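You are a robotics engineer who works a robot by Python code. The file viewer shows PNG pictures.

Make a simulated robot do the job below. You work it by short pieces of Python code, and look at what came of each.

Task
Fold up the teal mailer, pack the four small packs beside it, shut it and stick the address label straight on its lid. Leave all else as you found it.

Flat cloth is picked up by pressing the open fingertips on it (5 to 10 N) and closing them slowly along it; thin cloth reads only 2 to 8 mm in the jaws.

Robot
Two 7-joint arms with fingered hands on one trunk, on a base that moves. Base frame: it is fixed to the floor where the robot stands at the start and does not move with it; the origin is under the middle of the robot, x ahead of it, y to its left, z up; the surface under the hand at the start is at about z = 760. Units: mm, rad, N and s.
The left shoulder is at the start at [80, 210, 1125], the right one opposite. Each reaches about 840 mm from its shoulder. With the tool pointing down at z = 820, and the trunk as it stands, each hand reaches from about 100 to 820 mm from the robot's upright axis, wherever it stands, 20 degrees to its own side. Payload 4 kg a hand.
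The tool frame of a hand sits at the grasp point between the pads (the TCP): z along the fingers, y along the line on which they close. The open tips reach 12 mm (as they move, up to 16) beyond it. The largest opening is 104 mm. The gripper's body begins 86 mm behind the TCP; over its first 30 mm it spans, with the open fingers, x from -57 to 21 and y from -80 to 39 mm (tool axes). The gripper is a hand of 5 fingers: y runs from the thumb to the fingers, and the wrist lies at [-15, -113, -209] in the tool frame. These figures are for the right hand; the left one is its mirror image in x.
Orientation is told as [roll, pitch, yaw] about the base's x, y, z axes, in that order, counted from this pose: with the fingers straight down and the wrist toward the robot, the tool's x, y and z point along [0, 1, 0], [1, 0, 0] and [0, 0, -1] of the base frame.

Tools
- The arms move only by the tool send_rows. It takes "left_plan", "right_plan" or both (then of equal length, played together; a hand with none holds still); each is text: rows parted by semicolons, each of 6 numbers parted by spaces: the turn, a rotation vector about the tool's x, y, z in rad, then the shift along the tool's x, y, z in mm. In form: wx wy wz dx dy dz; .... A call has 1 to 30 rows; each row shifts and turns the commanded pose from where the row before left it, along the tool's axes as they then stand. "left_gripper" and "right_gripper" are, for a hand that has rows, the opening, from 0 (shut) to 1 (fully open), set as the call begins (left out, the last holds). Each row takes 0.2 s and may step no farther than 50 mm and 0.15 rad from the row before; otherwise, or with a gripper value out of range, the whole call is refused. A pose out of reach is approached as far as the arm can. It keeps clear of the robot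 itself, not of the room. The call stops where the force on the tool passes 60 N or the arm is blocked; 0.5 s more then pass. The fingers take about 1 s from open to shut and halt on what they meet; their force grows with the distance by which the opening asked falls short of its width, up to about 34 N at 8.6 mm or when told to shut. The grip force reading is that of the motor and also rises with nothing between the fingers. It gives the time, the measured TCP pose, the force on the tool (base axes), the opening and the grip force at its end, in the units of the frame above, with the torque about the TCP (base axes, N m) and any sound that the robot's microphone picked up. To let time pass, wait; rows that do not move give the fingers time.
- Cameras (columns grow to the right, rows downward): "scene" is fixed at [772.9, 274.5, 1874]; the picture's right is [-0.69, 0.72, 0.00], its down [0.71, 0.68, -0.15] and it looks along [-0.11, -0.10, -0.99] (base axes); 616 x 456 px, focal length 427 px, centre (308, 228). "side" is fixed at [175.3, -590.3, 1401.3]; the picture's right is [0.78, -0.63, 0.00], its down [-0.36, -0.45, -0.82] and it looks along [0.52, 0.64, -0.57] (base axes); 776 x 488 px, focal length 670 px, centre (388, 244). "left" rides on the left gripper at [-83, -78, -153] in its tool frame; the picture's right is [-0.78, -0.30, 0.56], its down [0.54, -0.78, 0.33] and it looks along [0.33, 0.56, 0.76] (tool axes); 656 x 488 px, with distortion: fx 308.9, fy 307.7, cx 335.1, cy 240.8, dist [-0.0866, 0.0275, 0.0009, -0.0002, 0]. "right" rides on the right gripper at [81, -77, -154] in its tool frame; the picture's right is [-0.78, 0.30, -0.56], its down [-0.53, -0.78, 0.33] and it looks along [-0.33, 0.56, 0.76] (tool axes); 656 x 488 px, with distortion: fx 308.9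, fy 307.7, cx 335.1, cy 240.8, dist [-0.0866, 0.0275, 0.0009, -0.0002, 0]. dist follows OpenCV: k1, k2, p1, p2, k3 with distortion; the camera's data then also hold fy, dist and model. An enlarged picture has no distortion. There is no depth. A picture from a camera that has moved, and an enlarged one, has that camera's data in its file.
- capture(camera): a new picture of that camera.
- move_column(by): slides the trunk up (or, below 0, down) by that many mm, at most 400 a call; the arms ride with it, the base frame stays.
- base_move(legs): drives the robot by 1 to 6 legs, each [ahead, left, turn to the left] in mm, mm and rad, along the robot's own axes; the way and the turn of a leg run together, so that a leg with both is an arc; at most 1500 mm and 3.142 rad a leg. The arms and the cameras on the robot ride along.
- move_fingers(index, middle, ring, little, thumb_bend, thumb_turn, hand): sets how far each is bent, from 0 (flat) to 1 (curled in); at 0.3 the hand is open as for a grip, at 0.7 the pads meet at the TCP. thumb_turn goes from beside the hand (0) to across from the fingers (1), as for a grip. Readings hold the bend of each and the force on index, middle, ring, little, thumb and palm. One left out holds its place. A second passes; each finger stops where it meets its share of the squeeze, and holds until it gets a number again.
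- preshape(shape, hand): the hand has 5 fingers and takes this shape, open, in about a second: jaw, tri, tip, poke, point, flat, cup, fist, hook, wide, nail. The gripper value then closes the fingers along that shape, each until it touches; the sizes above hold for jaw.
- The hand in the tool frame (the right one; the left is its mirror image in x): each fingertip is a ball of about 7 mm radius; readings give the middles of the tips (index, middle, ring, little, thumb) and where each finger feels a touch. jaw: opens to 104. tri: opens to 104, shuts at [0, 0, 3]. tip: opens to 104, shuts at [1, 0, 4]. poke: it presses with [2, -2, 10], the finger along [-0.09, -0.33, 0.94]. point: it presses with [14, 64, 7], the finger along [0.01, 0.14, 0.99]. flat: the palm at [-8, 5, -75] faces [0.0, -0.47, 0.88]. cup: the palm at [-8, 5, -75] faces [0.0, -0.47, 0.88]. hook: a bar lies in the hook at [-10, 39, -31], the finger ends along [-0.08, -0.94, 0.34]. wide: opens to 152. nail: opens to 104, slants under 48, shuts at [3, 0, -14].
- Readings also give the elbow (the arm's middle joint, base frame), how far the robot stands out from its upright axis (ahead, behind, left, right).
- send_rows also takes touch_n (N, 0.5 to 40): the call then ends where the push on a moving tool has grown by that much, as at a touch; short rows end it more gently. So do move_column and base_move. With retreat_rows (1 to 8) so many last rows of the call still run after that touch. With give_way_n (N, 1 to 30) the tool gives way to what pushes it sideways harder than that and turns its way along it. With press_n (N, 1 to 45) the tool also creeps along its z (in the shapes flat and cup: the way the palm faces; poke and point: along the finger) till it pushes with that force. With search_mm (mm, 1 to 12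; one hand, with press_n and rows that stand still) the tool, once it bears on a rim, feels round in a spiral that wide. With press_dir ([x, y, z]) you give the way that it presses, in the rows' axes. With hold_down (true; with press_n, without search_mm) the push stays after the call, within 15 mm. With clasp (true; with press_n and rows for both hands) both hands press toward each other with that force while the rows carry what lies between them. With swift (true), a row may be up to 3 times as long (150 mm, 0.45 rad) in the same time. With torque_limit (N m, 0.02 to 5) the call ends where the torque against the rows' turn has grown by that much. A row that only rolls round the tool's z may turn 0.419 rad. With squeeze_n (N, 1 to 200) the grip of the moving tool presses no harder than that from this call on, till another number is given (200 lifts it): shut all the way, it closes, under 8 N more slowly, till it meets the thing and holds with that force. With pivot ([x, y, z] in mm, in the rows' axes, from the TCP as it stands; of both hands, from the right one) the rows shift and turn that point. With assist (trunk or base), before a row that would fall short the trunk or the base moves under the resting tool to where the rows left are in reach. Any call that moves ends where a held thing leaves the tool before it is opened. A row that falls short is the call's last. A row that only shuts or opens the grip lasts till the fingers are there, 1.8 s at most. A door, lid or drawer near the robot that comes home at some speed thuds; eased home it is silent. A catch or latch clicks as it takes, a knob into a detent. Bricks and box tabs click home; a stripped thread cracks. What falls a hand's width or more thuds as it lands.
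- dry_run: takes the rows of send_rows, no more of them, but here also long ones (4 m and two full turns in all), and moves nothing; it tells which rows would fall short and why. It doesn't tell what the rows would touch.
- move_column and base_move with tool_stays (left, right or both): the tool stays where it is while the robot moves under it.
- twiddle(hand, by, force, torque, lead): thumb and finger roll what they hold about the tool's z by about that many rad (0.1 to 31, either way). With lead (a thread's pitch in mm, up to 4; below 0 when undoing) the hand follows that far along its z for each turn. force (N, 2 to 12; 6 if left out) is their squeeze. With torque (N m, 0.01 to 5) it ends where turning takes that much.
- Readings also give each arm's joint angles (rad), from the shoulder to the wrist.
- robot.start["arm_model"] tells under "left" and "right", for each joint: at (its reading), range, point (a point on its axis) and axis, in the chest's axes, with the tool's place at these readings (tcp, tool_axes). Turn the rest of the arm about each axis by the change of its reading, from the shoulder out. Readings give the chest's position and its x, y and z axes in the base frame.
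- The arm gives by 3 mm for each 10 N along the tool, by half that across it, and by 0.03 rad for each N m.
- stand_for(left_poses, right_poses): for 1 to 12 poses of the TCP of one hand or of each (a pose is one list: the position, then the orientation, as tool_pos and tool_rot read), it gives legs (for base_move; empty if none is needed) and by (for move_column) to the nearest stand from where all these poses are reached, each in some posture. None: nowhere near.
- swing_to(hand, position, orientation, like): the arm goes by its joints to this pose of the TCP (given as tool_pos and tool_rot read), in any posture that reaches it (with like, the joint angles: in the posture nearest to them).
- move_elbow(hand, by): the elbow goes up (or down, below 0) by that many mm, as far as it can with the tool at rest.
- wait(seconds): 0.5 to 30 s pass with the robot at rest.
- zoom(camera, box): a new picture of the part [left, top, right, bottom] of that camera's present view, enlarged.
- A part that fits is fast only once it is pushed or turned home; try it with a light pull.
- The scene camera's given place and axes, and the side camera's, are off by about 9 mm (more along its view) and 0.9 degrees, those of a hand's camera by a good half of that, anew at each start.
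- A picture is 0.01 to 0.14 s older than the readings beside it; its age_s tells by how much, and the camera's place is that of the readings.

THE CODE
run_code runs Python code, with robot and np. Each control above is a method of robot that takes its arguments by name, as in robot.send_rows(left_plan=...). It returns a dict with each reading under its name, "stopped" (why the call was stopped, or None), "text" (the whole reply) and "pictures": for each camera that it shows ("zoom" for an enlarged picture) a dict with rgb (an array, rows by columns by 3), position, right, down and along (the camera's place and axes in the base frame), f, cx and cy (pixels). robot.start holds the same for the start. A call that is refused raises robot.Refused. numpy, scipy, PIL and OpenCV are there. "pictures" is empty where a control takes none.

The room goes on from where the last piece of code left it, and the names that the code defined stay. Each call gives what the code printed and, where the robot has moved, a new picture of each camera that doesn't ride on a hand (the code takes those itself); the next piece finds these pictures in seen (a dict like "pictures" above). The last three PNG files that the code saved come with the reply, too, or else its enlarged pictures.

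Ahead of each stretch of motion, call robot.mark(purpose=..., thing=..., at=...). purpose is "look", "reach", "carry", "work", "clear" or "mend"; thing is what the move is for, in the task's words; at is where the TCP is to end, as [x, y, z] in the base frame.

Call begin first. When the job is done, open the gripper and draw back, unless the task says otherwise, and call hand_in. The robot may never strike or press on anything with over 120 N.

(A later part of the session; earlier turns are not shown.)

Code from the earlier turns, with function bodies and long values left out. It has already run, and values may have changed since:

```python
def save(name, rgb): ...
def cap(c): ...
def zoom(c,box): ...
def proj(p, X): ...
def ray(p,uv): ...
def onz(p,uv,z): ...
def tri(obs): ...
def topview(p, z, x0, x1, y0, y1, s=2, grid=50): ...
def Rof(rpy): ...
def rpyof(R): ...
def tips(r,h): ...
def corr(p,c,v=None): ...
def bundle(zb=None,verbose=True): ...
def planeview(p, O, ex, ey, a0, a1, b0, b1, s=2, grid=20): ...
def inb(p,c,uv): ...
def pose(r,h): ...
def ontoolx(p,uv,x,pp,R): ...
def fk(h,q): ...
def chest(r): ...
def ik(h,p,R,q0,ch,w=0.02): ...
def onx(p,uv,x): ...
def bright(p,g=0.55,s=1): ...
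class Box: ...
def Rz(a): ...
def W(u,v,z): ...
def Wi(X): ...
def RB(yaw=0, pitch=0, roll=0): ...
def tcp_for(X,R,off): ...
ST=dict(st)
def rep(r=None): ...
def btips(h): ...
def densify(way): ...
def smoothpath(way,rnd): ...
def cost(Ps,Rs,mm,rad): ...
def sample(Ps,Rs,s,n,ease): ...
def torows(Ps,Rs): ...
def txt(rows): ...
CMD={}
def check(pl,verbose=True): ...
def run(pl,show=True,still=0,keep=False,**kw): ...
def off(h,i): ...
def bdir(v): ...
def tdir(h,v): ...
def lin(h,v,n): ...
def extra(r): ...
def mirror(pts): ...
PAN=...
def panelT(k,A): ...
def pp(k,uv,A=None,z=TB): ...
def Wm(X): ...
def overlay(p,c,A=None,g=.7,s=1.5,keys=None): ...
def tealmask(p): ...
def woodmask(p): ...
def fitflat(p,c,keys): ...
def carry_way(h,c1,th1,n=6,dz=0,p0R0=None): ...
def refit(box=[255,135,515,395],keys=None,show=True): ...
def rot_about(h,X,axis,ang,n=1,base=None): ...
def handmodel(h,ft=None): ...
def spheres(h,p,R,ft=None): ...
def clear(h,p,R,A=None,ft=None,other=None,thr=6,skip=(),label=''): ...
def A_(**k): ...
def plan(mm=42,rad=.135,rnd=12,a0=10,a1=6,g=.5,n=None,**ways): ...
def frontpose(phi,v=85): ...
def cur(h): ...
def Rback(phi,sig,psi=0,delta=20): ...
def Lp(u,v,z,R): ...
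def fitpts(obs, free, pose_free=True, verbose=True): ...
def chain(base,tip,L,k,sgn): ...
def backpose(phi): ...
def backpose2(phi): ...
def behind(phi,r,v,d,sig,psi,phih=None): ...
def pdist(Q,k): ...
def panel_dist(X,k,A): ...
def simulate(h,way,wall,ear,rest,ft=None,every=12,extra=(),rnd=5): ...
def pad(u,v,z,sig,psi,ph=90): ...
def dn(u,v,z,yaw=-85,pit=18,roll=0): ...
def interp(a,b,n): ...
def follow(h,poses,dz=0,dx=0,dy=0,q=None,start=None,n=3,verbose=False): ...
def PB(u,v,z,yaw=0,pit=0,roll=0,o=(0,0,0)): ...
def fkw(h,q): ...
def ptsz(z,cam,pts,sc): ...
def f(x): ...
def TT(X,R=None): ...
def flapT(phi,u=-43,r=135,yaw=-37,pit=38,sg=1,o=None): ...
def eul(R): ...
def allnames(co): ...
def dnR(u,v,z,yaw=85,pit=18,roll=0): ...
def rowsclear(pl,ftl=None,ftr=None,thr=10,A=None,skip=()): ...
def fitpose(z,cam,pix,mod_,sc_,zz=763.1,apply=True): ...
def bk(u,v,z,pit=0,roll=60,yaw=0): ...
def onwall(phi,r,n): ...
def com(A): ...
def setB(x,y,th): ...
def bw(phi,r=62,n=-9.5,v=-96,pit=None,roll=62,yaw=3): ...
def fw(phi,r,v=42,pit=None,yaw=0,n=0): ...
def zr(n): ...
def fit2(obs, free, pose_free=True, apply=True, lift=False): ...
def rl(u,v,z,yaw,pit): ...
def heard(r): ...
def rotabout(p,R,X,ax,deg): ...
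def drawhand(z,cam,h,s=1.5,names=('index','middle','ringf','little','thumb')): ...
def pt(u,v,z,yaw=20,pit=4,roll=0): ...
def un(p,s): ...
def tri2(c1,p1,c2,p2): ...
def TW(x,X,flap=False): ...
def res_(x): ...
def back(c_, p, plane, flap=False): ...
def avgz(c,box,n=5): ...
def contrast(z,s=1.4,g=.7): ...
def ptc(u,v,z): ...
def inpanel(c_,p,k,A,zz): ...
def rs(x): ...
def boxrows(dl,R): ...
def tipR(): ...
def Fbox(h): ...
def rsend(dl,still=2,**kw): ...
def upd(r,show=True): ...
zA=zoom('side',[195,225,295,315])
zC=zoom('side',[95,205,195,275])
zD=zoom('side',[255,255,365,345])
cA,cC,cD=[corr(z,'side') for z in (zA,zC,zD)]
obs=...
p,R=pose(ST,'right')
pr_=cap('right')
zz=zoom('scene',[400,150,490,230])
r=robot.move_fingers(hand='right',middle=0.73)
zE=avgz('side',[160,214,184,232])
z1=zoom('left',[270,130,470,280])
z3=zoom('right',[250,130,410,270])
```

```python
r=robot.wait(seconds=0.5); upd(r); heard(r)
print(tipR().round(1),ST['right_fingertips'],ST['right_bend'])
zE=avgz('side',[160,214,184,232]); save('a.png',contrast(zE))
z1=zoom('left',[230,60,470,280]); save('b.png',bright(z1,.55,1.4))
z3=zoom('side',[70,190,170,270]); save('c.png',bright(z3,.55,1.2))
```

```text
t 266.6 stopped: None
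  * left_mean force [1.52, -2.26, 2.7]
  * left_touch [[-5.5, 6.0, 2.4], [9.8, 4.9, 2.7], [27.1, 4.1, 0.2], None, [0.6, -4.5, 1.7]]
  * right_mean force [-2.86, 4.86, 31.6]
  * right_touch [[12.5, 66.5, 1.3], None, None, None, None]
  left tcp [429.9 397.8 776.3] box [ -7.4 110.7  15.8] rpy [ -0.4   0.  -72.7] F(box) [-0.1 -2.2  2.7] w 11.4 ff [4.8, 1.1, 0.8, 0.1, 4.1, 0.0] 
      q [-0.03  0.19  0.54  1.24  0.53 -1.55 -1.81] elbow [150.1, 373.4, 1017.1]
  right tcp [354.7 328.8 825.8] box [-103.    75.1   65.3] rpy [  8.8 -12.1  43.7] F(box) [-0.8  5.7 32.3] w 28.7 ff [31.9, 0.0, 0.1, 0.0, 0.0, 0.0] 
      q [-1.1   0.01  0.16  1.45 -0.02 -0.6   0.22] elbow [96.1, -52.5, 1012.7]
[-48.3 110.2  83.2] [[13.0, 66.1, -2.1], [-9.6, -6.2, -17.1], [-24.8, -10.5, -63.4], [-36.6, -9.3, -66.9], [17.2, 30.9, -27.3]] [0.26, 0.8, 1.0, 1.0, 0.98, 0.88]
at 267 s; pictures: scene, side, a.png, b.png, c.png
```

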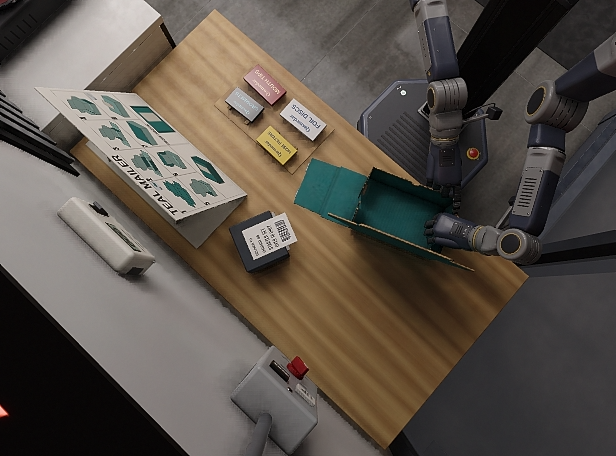

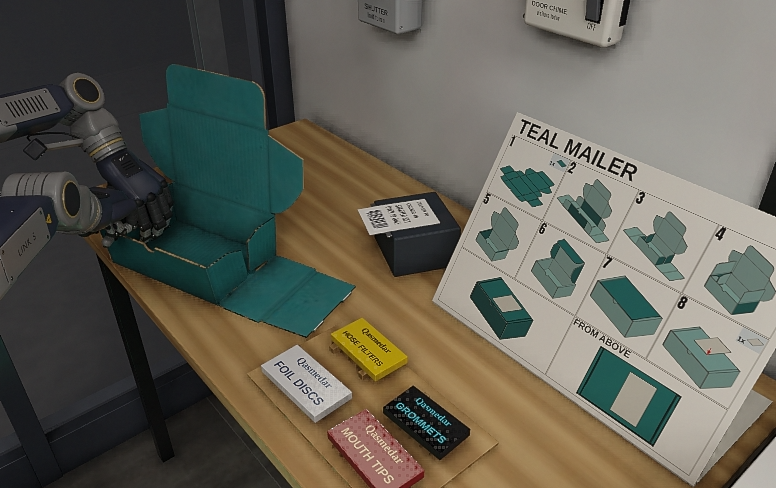

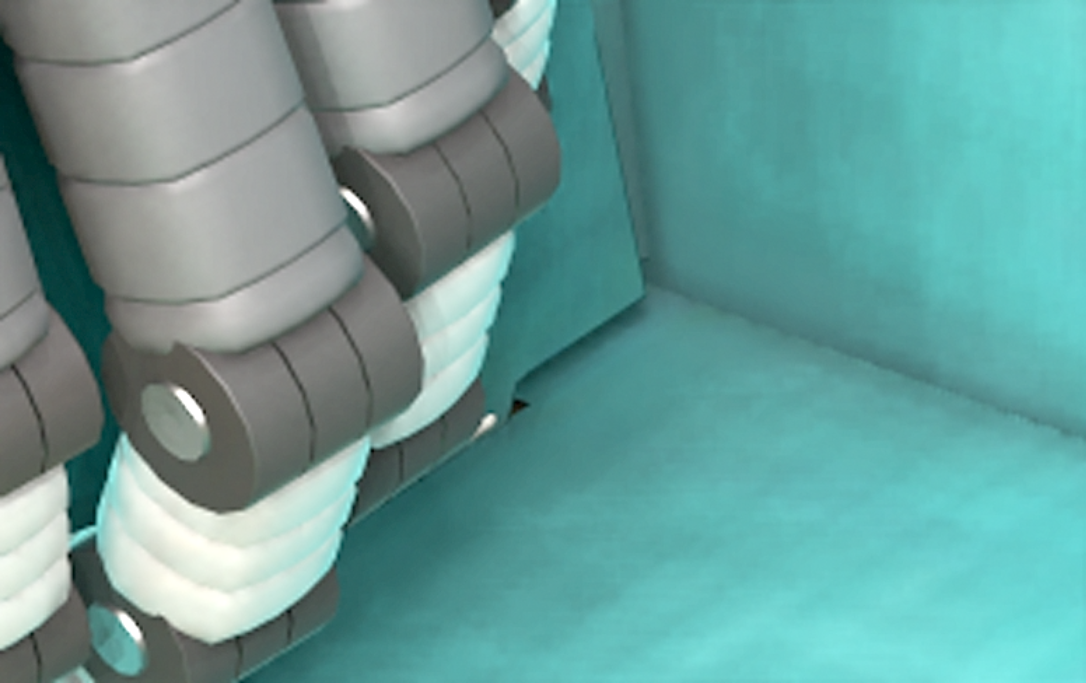

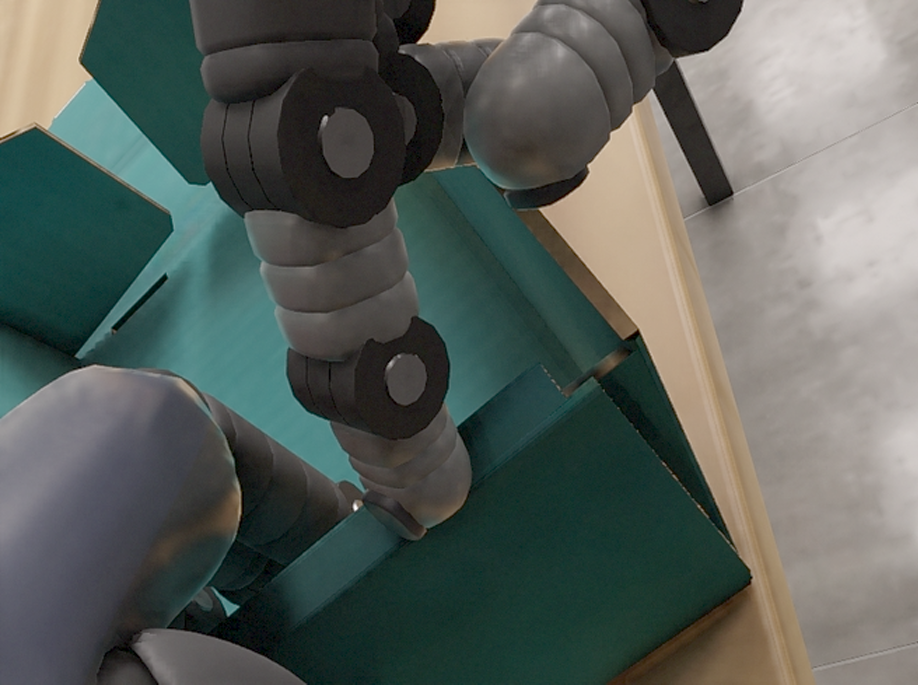

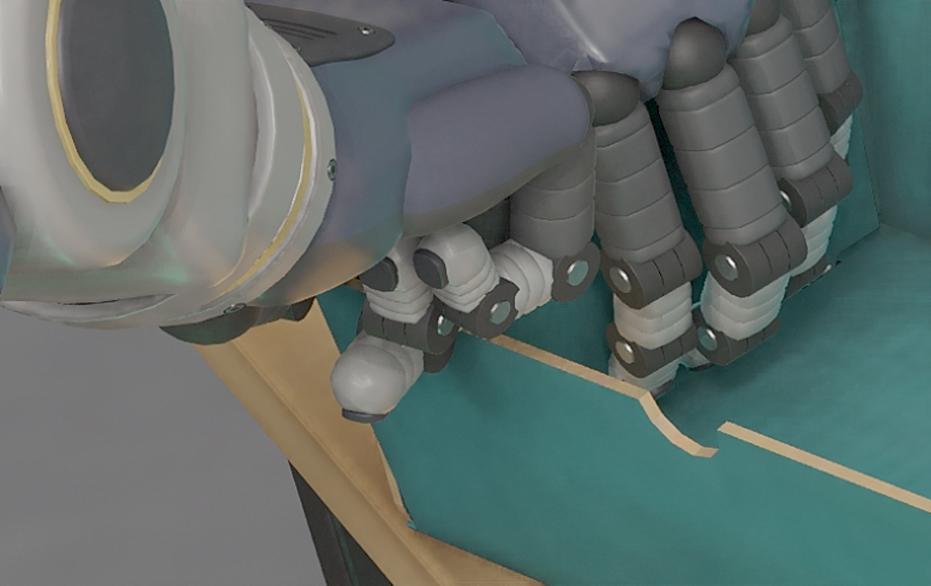

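```python
r=robot.move_fingers(hand='right',middle=0.67); CMD.clear(); upd(r,False); heard(r)
print(r['clock'],tipR().round(1),ST['right_fingertips'][1],ST['right_bend'],ST['right_finger forces'],ST['right_touch'][1])
if ST['right_finger forces'][1]<4 and ST['right_bend'][1]>0.69:
    r=robot.wait(seconds=0.6); upd(r,False); heard(r)
    print(r['clock'],tipR().round(1),ST['right_fingertips'][1],ST['right_bend'],ST['right_finger forces'],ST['right_touch'][1])
zE=avgz('side',[160,214,184,232]); save('a.png',contrast(zE))
z1=zoom('left',[230,60,470,280]); save('b.png',bright(z1,.55,1.4))
z3=zoom('side',[70,190,170,270]); save('c.png',bright(z3,.55,1.2))
```

```text
267.9 [-47.5 112.2  82.3] [-10.3, 7.4, 2.4] [0.26, 0.7, 1.0, 1.0, 0.98, 0.88] [29.4, 7.6, 0.0, 0.0, 0.1, 0.0] [-15.1, 30.6, -6.7]
at 268 s; pictures: scene, side, a.png, b.png, c.png
```

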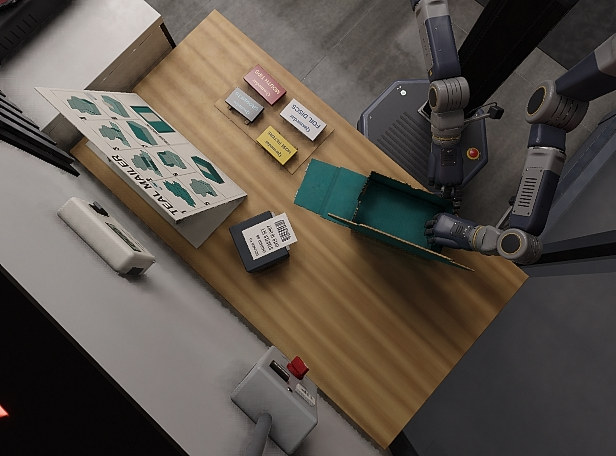

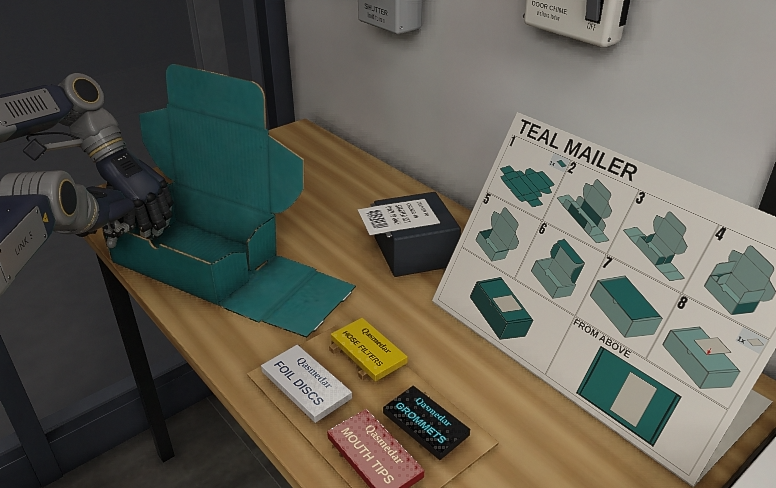

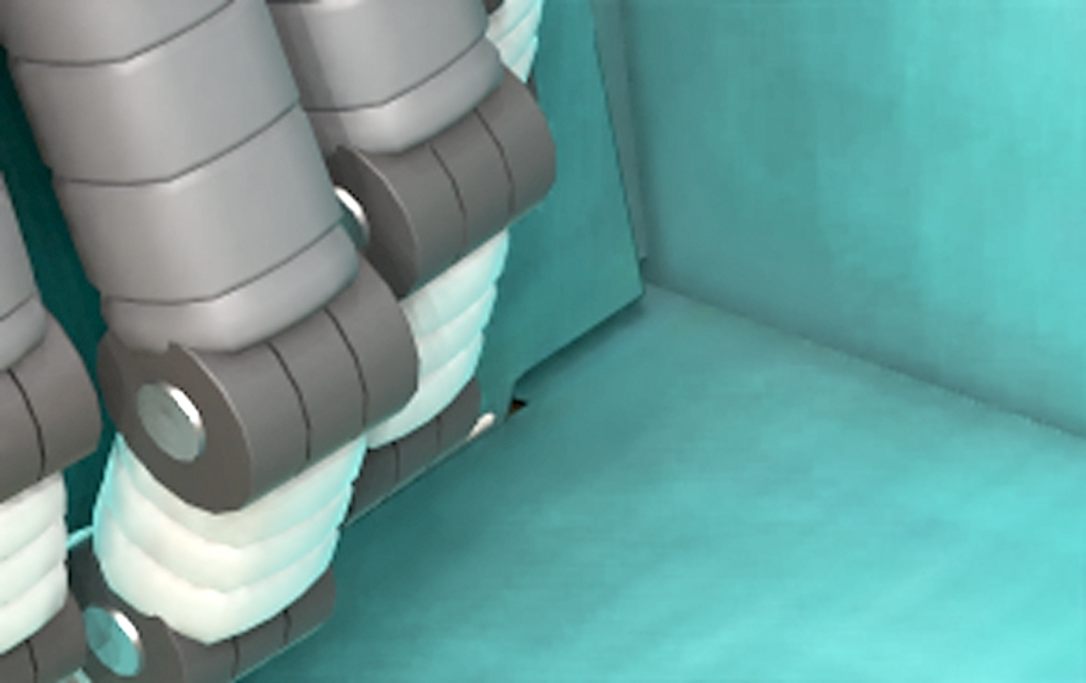

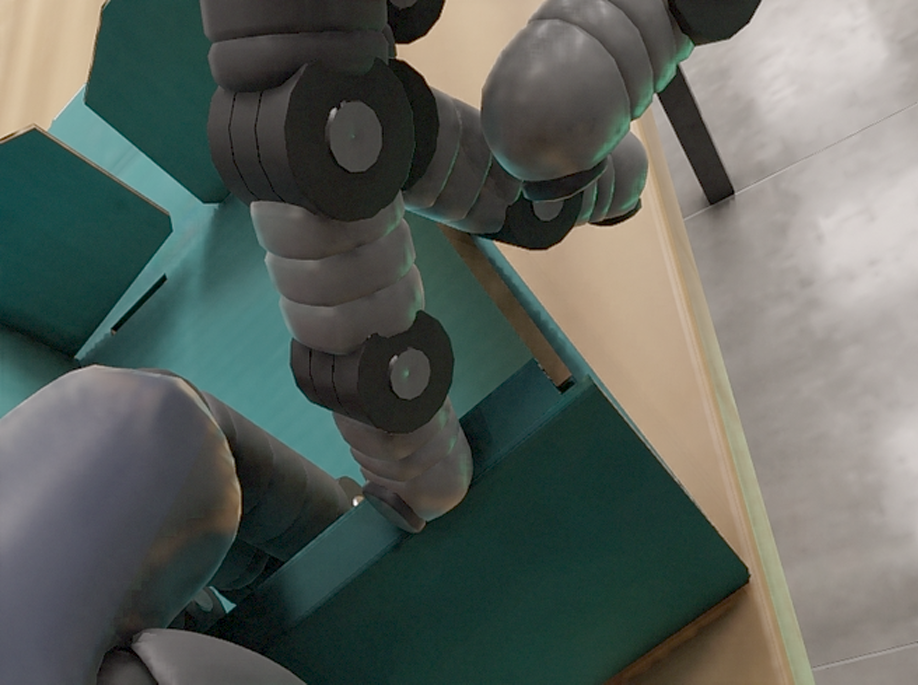

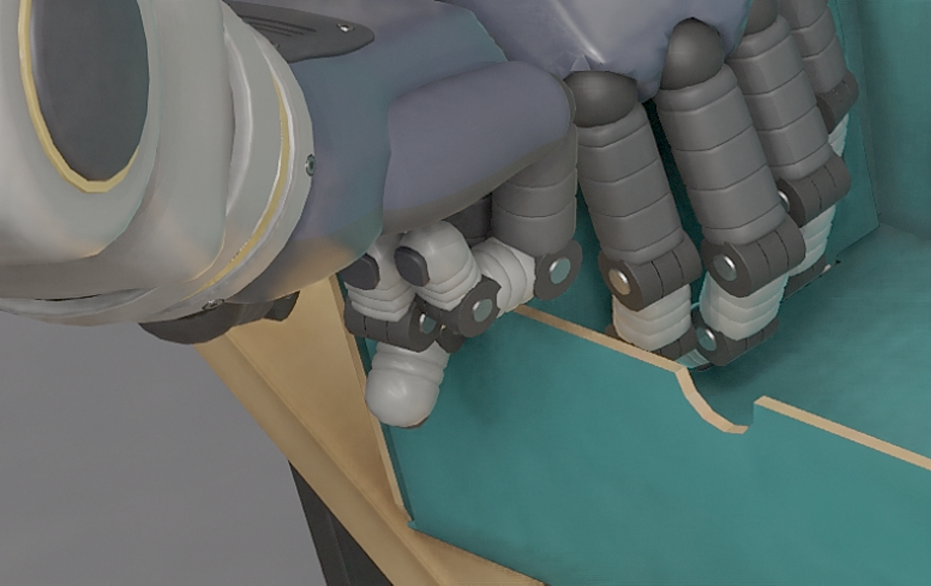

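```python
robot.mark(purpose='work',thing='left inner wall of the teal mailer (press it out against the ears)',at=[float(x) for x in ST['left_tool_pos']])
r=robot.send_rows(left_plan=zr(8),left_gripper=0.0,squeeze_n=200); CMD.clear(); upd(r); heard(r)
print(btips('left'),tipR().round(1),ST['right_bend'])
zE=avgz('side',[160,214,184,232]); save('a.png',contrast(zE))
z1=zoom('left',[230,60,470,280]); save('b.png',bright(z1,.55,1.4))
z3=zoom('right',[250,130,410,270]); save('c.png',bright(z3,.55,1.2))
```

```text
t 270.0 stopped: None
  * left_mean force [3.08, -0.07, 0.39]
  * left_touch [[-6.1, 5.7, 3.1], [9.9, 4.8, 2.9], [26.2, 3.8, -0.3], [42.1, 1.8, -12.2], [0.4, -3.6, 2.2]]
  * right_mean force [-8.95, 2.77, 34.02]
  * right_touch [[10.0, 67.5, 1.5], [-11.1, 33.3, -5.8], None, None, None]
  * left joints allow a turn about the tool's z of [1.745, -4.363]
  left tcp [430.7 398.4 776.3] box [ -6.4 111.   15.8] rpy [ -0.3   0.  -72.6] F(box) [3.2 1.2 0.4] w 7.0 ff [18.0, 7.3, 3.3, 0.8, 29.2, 0.1] 
      q [-0.02  0.19  0.54  1.23  0.53 -1.55 -1.82] elbow [149.6, 368.8, 1018.3]
  right tcp [354.  329.  825.5] box [-103.6   75.5   65. ] rpy [  8.7 -12.1  43.7] F(box) [-7.5  2.4 33.7] w 29.2 ff [32.2, 8.1, 0.0, 0.0, 0.0, 0.0] 
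      q [-1.1   0.    0.16  1.46 -0.03 -0.6   0.23] elbow [99.8, -52.6, 1011.1]
[[-13.4 101.9  12.7]
 [  3.1 101.5  12.9]
 [ 19.1 100.8  15.7]
 [ 34.9 100.2  27.3]
 [ -5.5 119.7  14.9]] [-48.1 111.6  82.9] [0.26, 0.7, 1.0, 1.0, 0.98, 0.88]
at 270 s; pictures: scene, side, a.png, b.png, c.png
```

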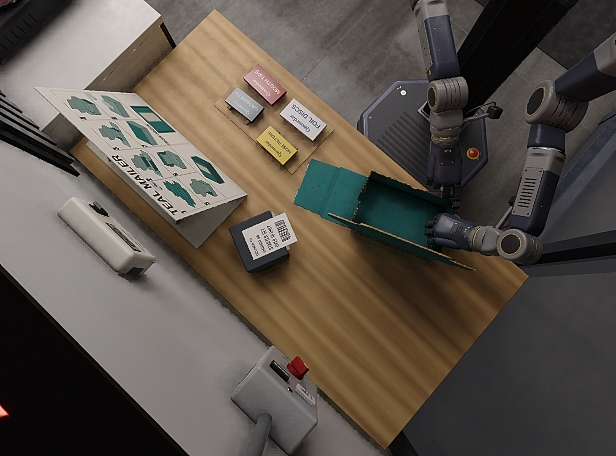

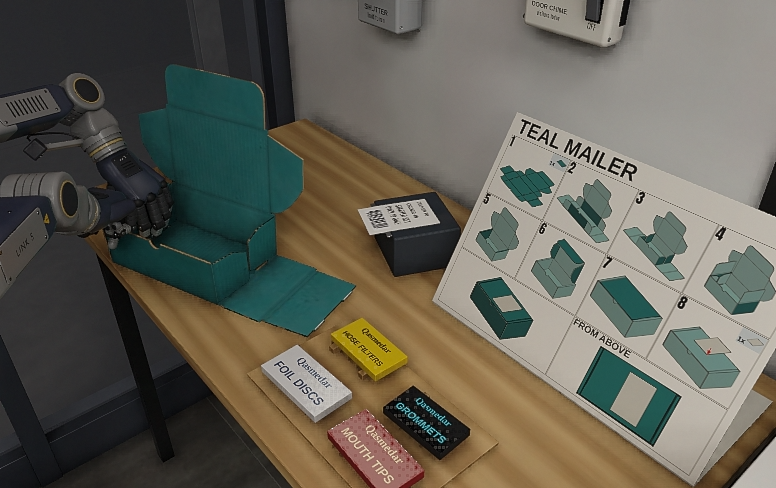

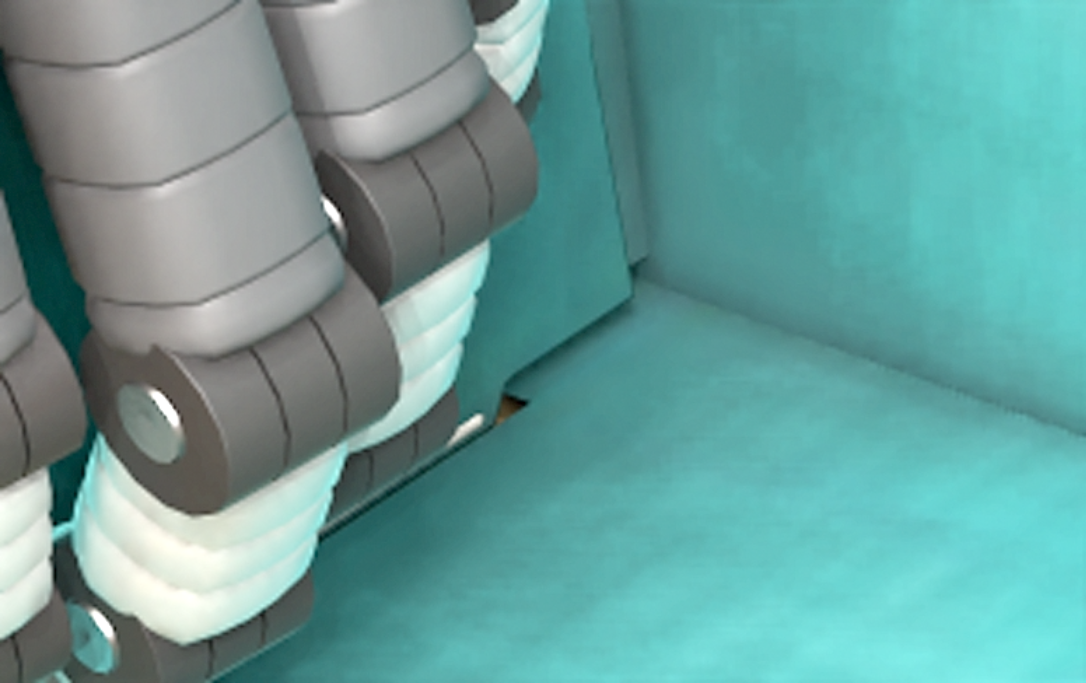

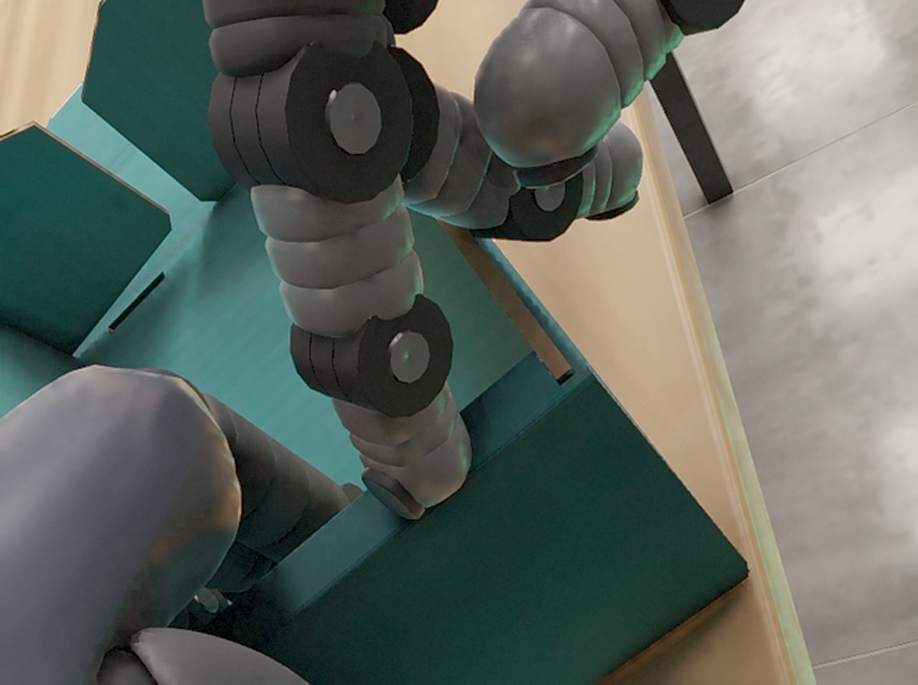

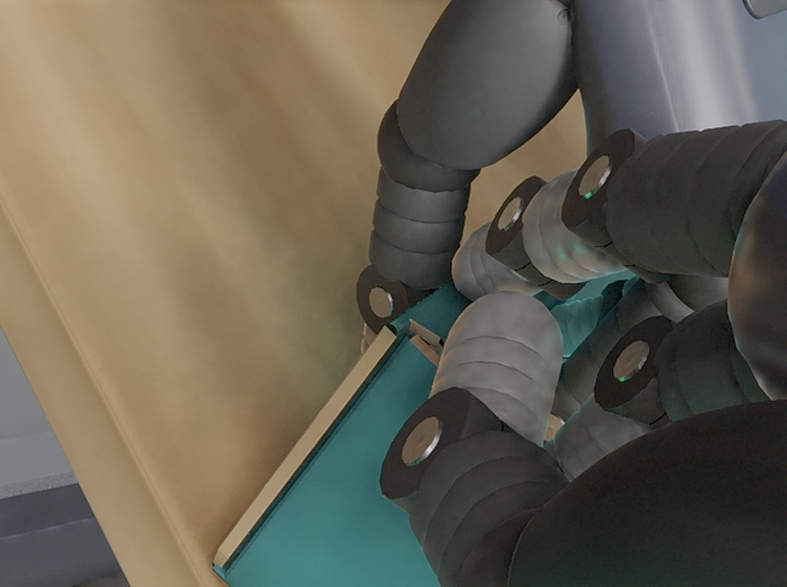

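```python
print(r['text'][:300], '...', r['text'][-400:])
r=robot.send_rows(left_plan=zr(6),left_gripper=0.0,squeeze_n=12); CMD.clear(); upd(r); heard(r)
print(btips('left'),tipR().round(1),ST['right_bend'])
zE=avgz('side',[160,214,184,232]); save('a.png',contrast(zE))
z1=zoom('left',[230,60,470,280]); save('b.png',bright(z1,.55,1.4))
z3=zoom('right',[250,130,410,270]); save('c.png',bright(z3,.55,1.2))
```

```text
clock: 270.0
left_tool_pos: [430.7, 398.4, 776.3]
left_tool_rot: [-0.005, 0.0, -1.267]
left_ft_force: [2.5, 2.3, 0.4]
left_mean force: [3.08, -0.07, 0.39]
left_wrist_torque: [-0.02, 0.01, -0.02]
left_gripper_width: 7.0
left_finger_force: 33.4
left_shape: jaw
left_bend: [0.69, 0.69, 0.7, 0.71, 0.67,  ... .101, 0.005, 0.159, 1.459, -0.03, -0.597, 0.232]
right_elbow: [99.8, -52.6, 1011.1]
left joints allow a turn about the tool's z of: [1.745, -4.363]
trunk travel left (down, up): [-689.0, 151.0]
robot x, y, heading: [29.6, 170.7, -0.003]
stands out: [468.0, 270.0, 401.0, 298.0]
chest position: [27.8, 171.1, 1313.8]
chest axes: [[1.0, -0.0002, 0.0015], [0.0002, 1.0, 0.0006], [-0.0015, -0.0006, 1.0]]
t 271.7 stopped: None
  * left_mean force [3.64, -0.62, 0.09]
  * left_touch [[-7.8, 5.8, 3.1], [9.8, 4.3, 3.1], [27.1, 2.9, 0.7], None, [1.5, -3.8, 1.4]]
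  * right_mean force [-9.91, 2.52, 33.9]
  * right_touch [[8.2, 67.4, 2.5], [-14.5, 33.9, -6.7], None, None, None]
  * left joints allow a turn about the tool's z of [1.745, -4.363]
  left tcp [430.5 397.9 776.6] box [ -6.8 110.6  16.1] rpy [ -0.2   0.  -72.5] F(box) [ 4.4 -4.1  1.2] w 8.3 ff [8.1, 2.2, 1.3, 0.1, 8.2, 0.0] 
      q [-0.03  0.19  0.54  1.23  0.53 -1.55 -1.81] elbow [149.6, 368.8, 1018.3]
  right tcp [351.2 329.9 824.6] box [-105.9   77.4   64.1] rpy [  8.5 -12.   43.8] F(box) [-9.3  8.  34.8] w 29.8 ff [26.1, 16.2, 0.1, 0.0, 0.0, 0.1] 
      q [-1.1   0.    0.16  1.46 -0.04 -0.6   0.24] elbow [99.8, -52.6, 1011.1]
[[-13.8 101.5  13. ]
 [  3.  100.   13.3]
 [ 19.8  98.7  16.6]
 [ 35.4  99.2  27.8]
 [ -6.3 120.4  13.6]] [-49.2 110.5  81.9] [0.26, 0.67, 1.0, 1.0, 0.98, 0.88]
at 272 s; pictures: scene, side, a.png, b.png, c.png
```

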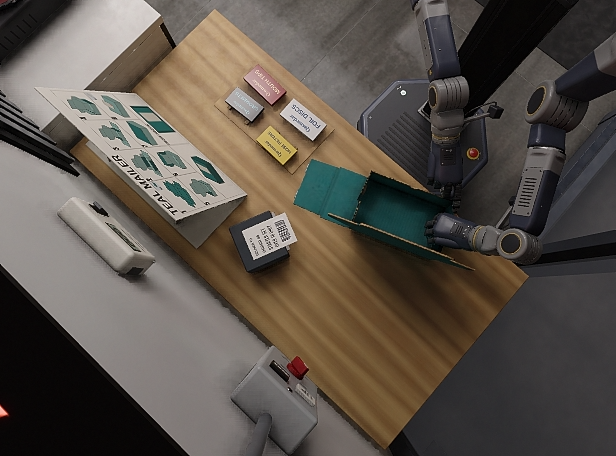

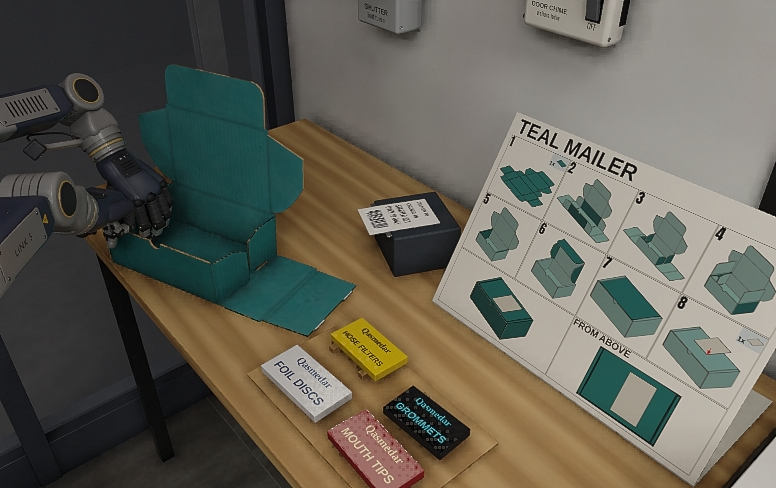

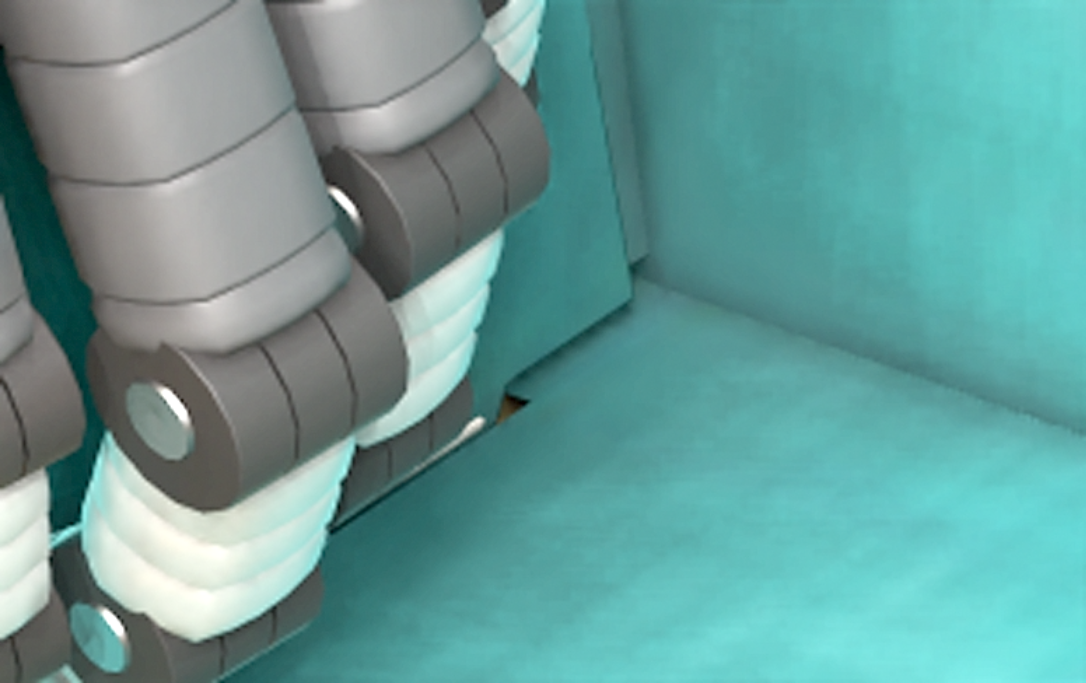

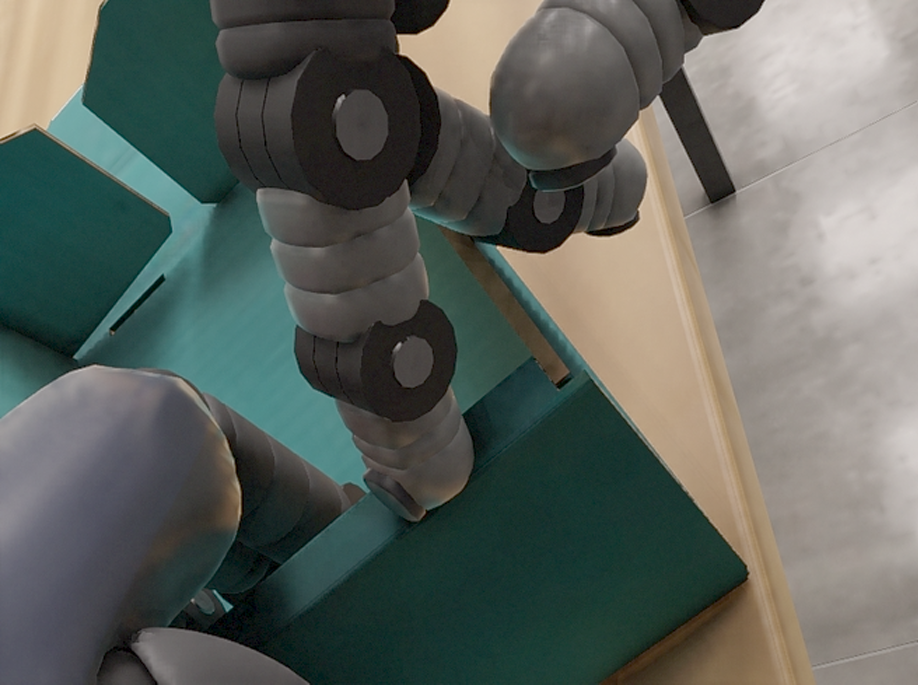

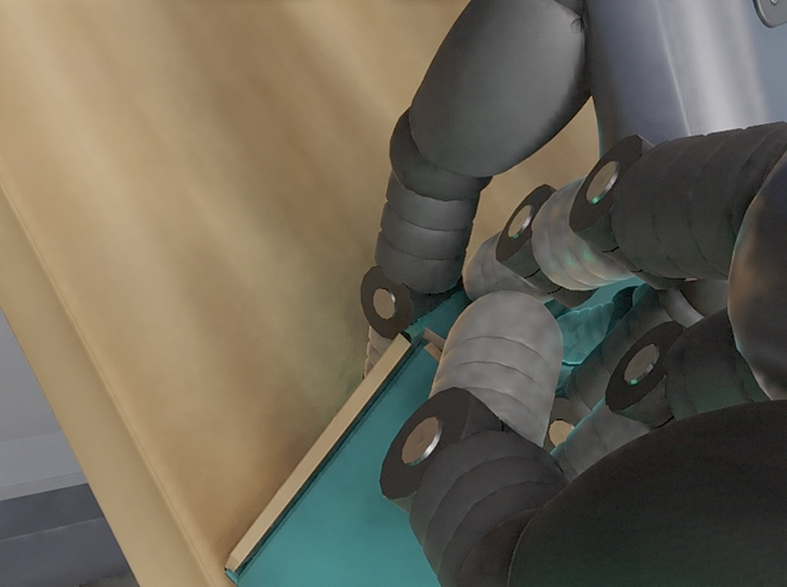

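```python
r=robot.move_fingers(hand='right',middle=0.725); CMD.clear(); upd(r); heard(r)
print(tipR().round(1),ST['right_bend'])
zE=avgz('side',[160,214,184,232]); save('a.png',contrast(zE))
z1=zoom('left',[230,60,470,280]); save('b.png',bright(z1,.55,1.4))
z3=zoom('right',[250,130,410,270]); save('c.png',bright(z3,.55,1.2))
```

```text
t 272.6 stopped: None
  * left_mean force [3.32, -1.17, 0.66]
  * left_touch [[-7.2, 5.7, 2.7], [9.6, 4.1, 2.7], [27.1, 3.9, 0.3], None, [0.2, -4.2, 1.8]]
  * right_mean force [-6.63, 3.09, 33.39]
  * right_touch [[9.7, 67.6, 2.7], None, None, None, None]
  * heard click, click
  left tcp [430.7 397.9 776.3] box [ -6.6 110.5  15.8] rpy [ -0.3   0.1 -72.4] F(box) [ 2.5 -2.9  1. ] w 8.4 ff [7.7, 2.1, 1.1, 0.1, 8.6, 0.0] 
      q [-0.03  0.19  0.54  1.24  0.53 -1.55 -1.81] elbow [149.2, 371.2, 1014.0]
  right tcp [354.2 329.8 825.9] box [-103.1   76.2   65.4] rpy [  8.8 -12.3  43.7] F(box) [-2.8  3.8 33. ] w 29.0 ff [33.0, 0.1, 0.0, 0.0, 0.0, 0.0] 
      q [-1.1   0.    0.16  1.46 -0.02 -0.59  0.22] elbow [99.8, -52.6, 1011.1]
HEARD ['heard: click, click']
[-48.6 110.2  82.1] [0.27, 0.74, 1.0, 1.0, 0.98, 0.88]
at 273 s; pictures: scene, side, a.png, b.png, c.png
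```

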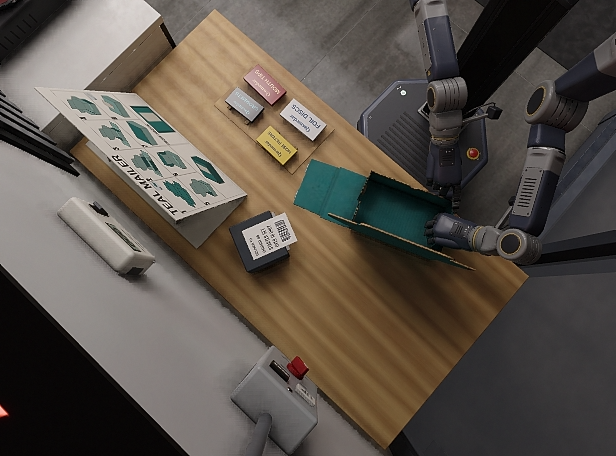

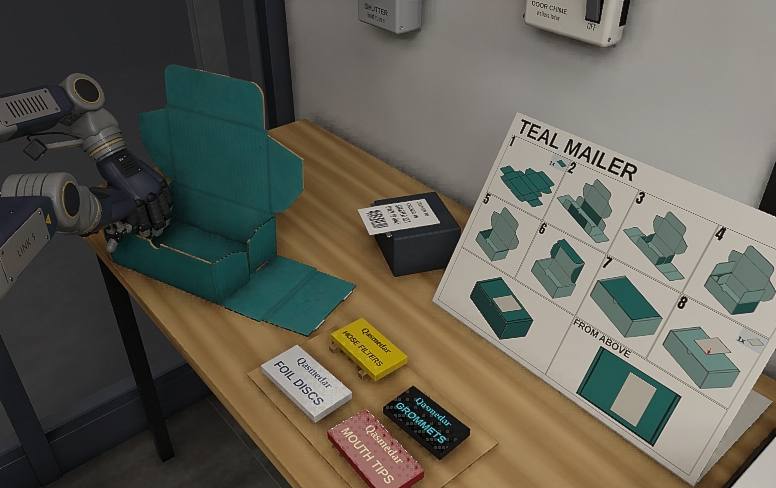

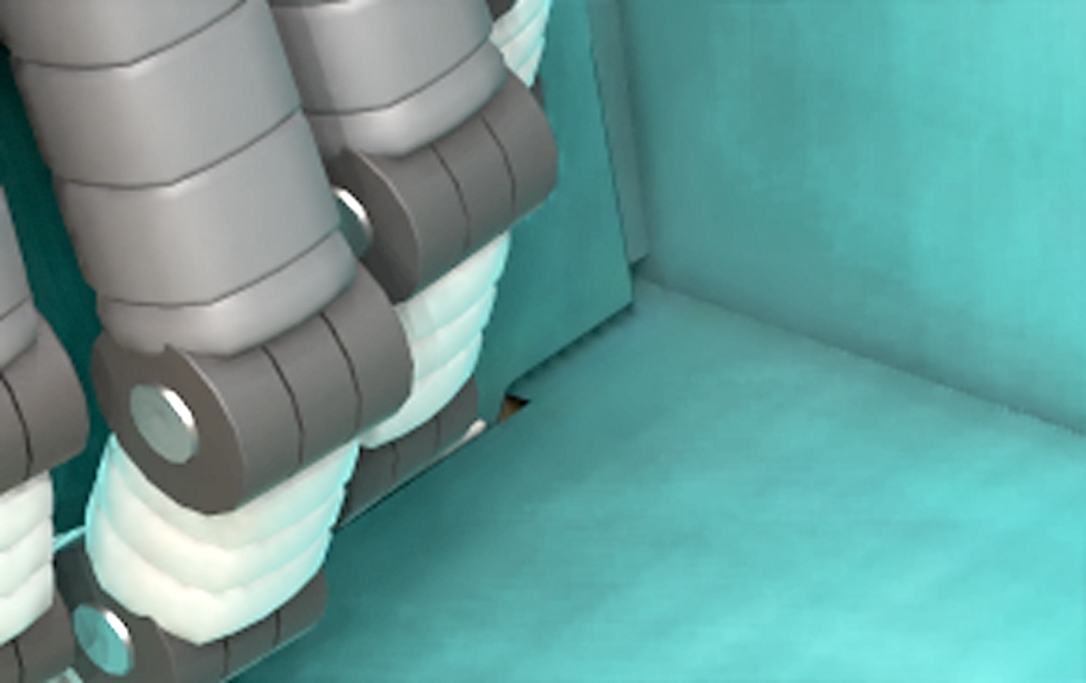

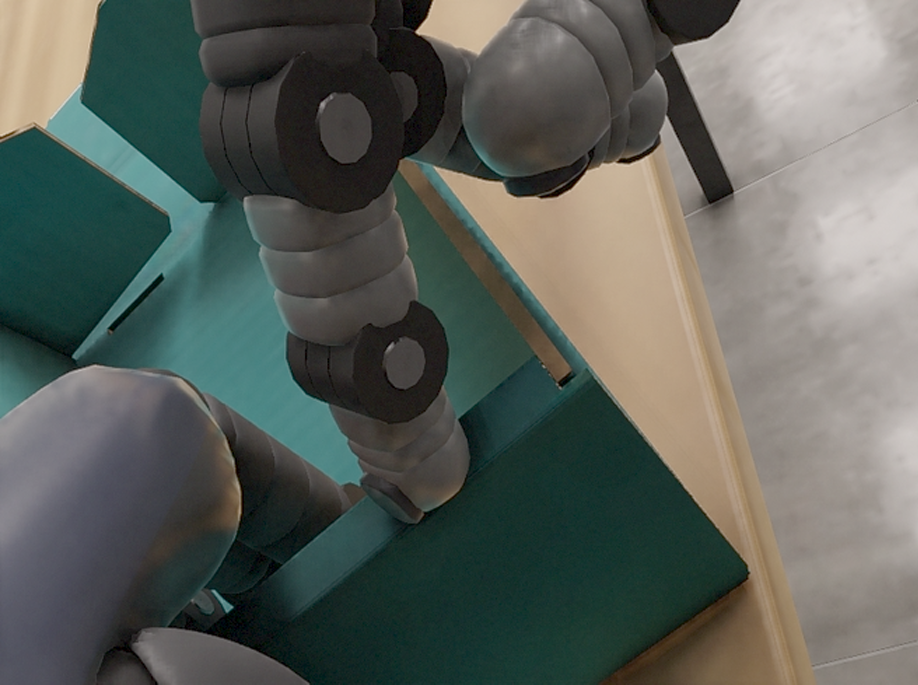

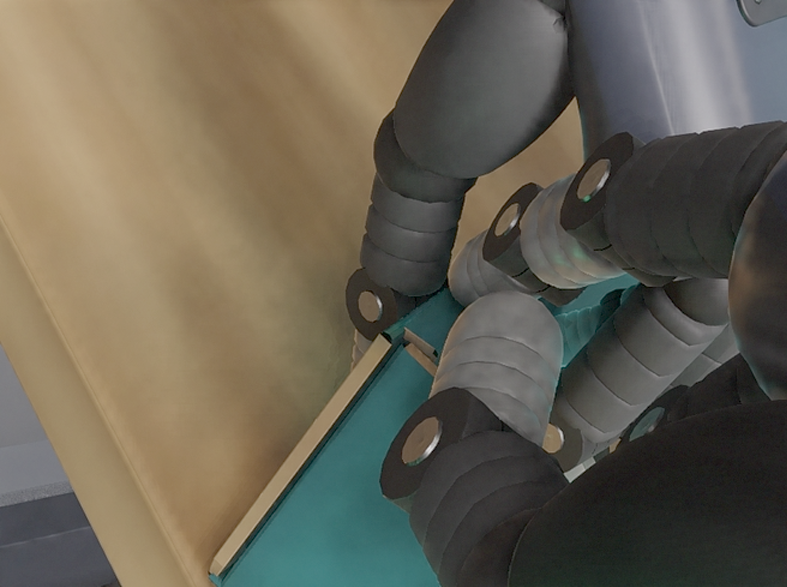

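```python
robot.mark(purpose='work',thing='left inner wall of the teal mailer (seat the tabs fully)',at=[float(x) for x in ST['left_tool_pos']])
r=robot.send_rows(left_plan=zr(7),left_gripper=0.0,squeeze_n=3); CMD.clear(); upd(r); heard(r)
zE=avgz('side',[160,214,184,232]); save('a.png',contrast(zE))
zA=zoom('side',[195,215,295,305]); save('b.png',bright(zA,.6,1.5))
```

```text
t 274.1 stopped: None
  * left_mean force [2.18, -1.15, 0.91]
  * left_touch [[-5.3, 5.8, 4.2], [9.8, 4.1, 3.7], [26.6, 3.0, 1.3], None, [0.2, -3.6, 1.7]]
  * right_mean force [-4.34, 2.81, 32.63]
  * right_touch [[10.1, 66.9, 3.1], None, None, None, None]
  * left joints allow a turn about the tool's z of [1.745, -4.363]
  left tcp [429.9 398.5 776.3] box [ -7.1 111.3  15.8] rpy [ -0.3   0.1 -72.5] F(box) [ 2.6 -2.9  0.1] w 9.2 ff [2.6, 0.6, 0.8, 0.0, 1.6, 0.0] 
      q [-0.03  0.19  0.54  1.24  0.53 -1.55 -1.81] elbow [149.2, 371.2, 1014.0]
  right tcp [354.2 329.8 825.9] box [-103.1   76.2   65.4] rpy [  8.8 -12.3  43.7] F(box) [-2.1  4.5 32.5] w 29.0 ff [33.0, 0.1, 0.0, 0.0, 0.0, 0.0] 
      q [-1.1   0.01  0.16  1.46 -0.02 -0.59  0.22] elbow [99.8, -52.6, 1011.1]
at 274 s; pictures: scene, side, a.png, b.png
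```

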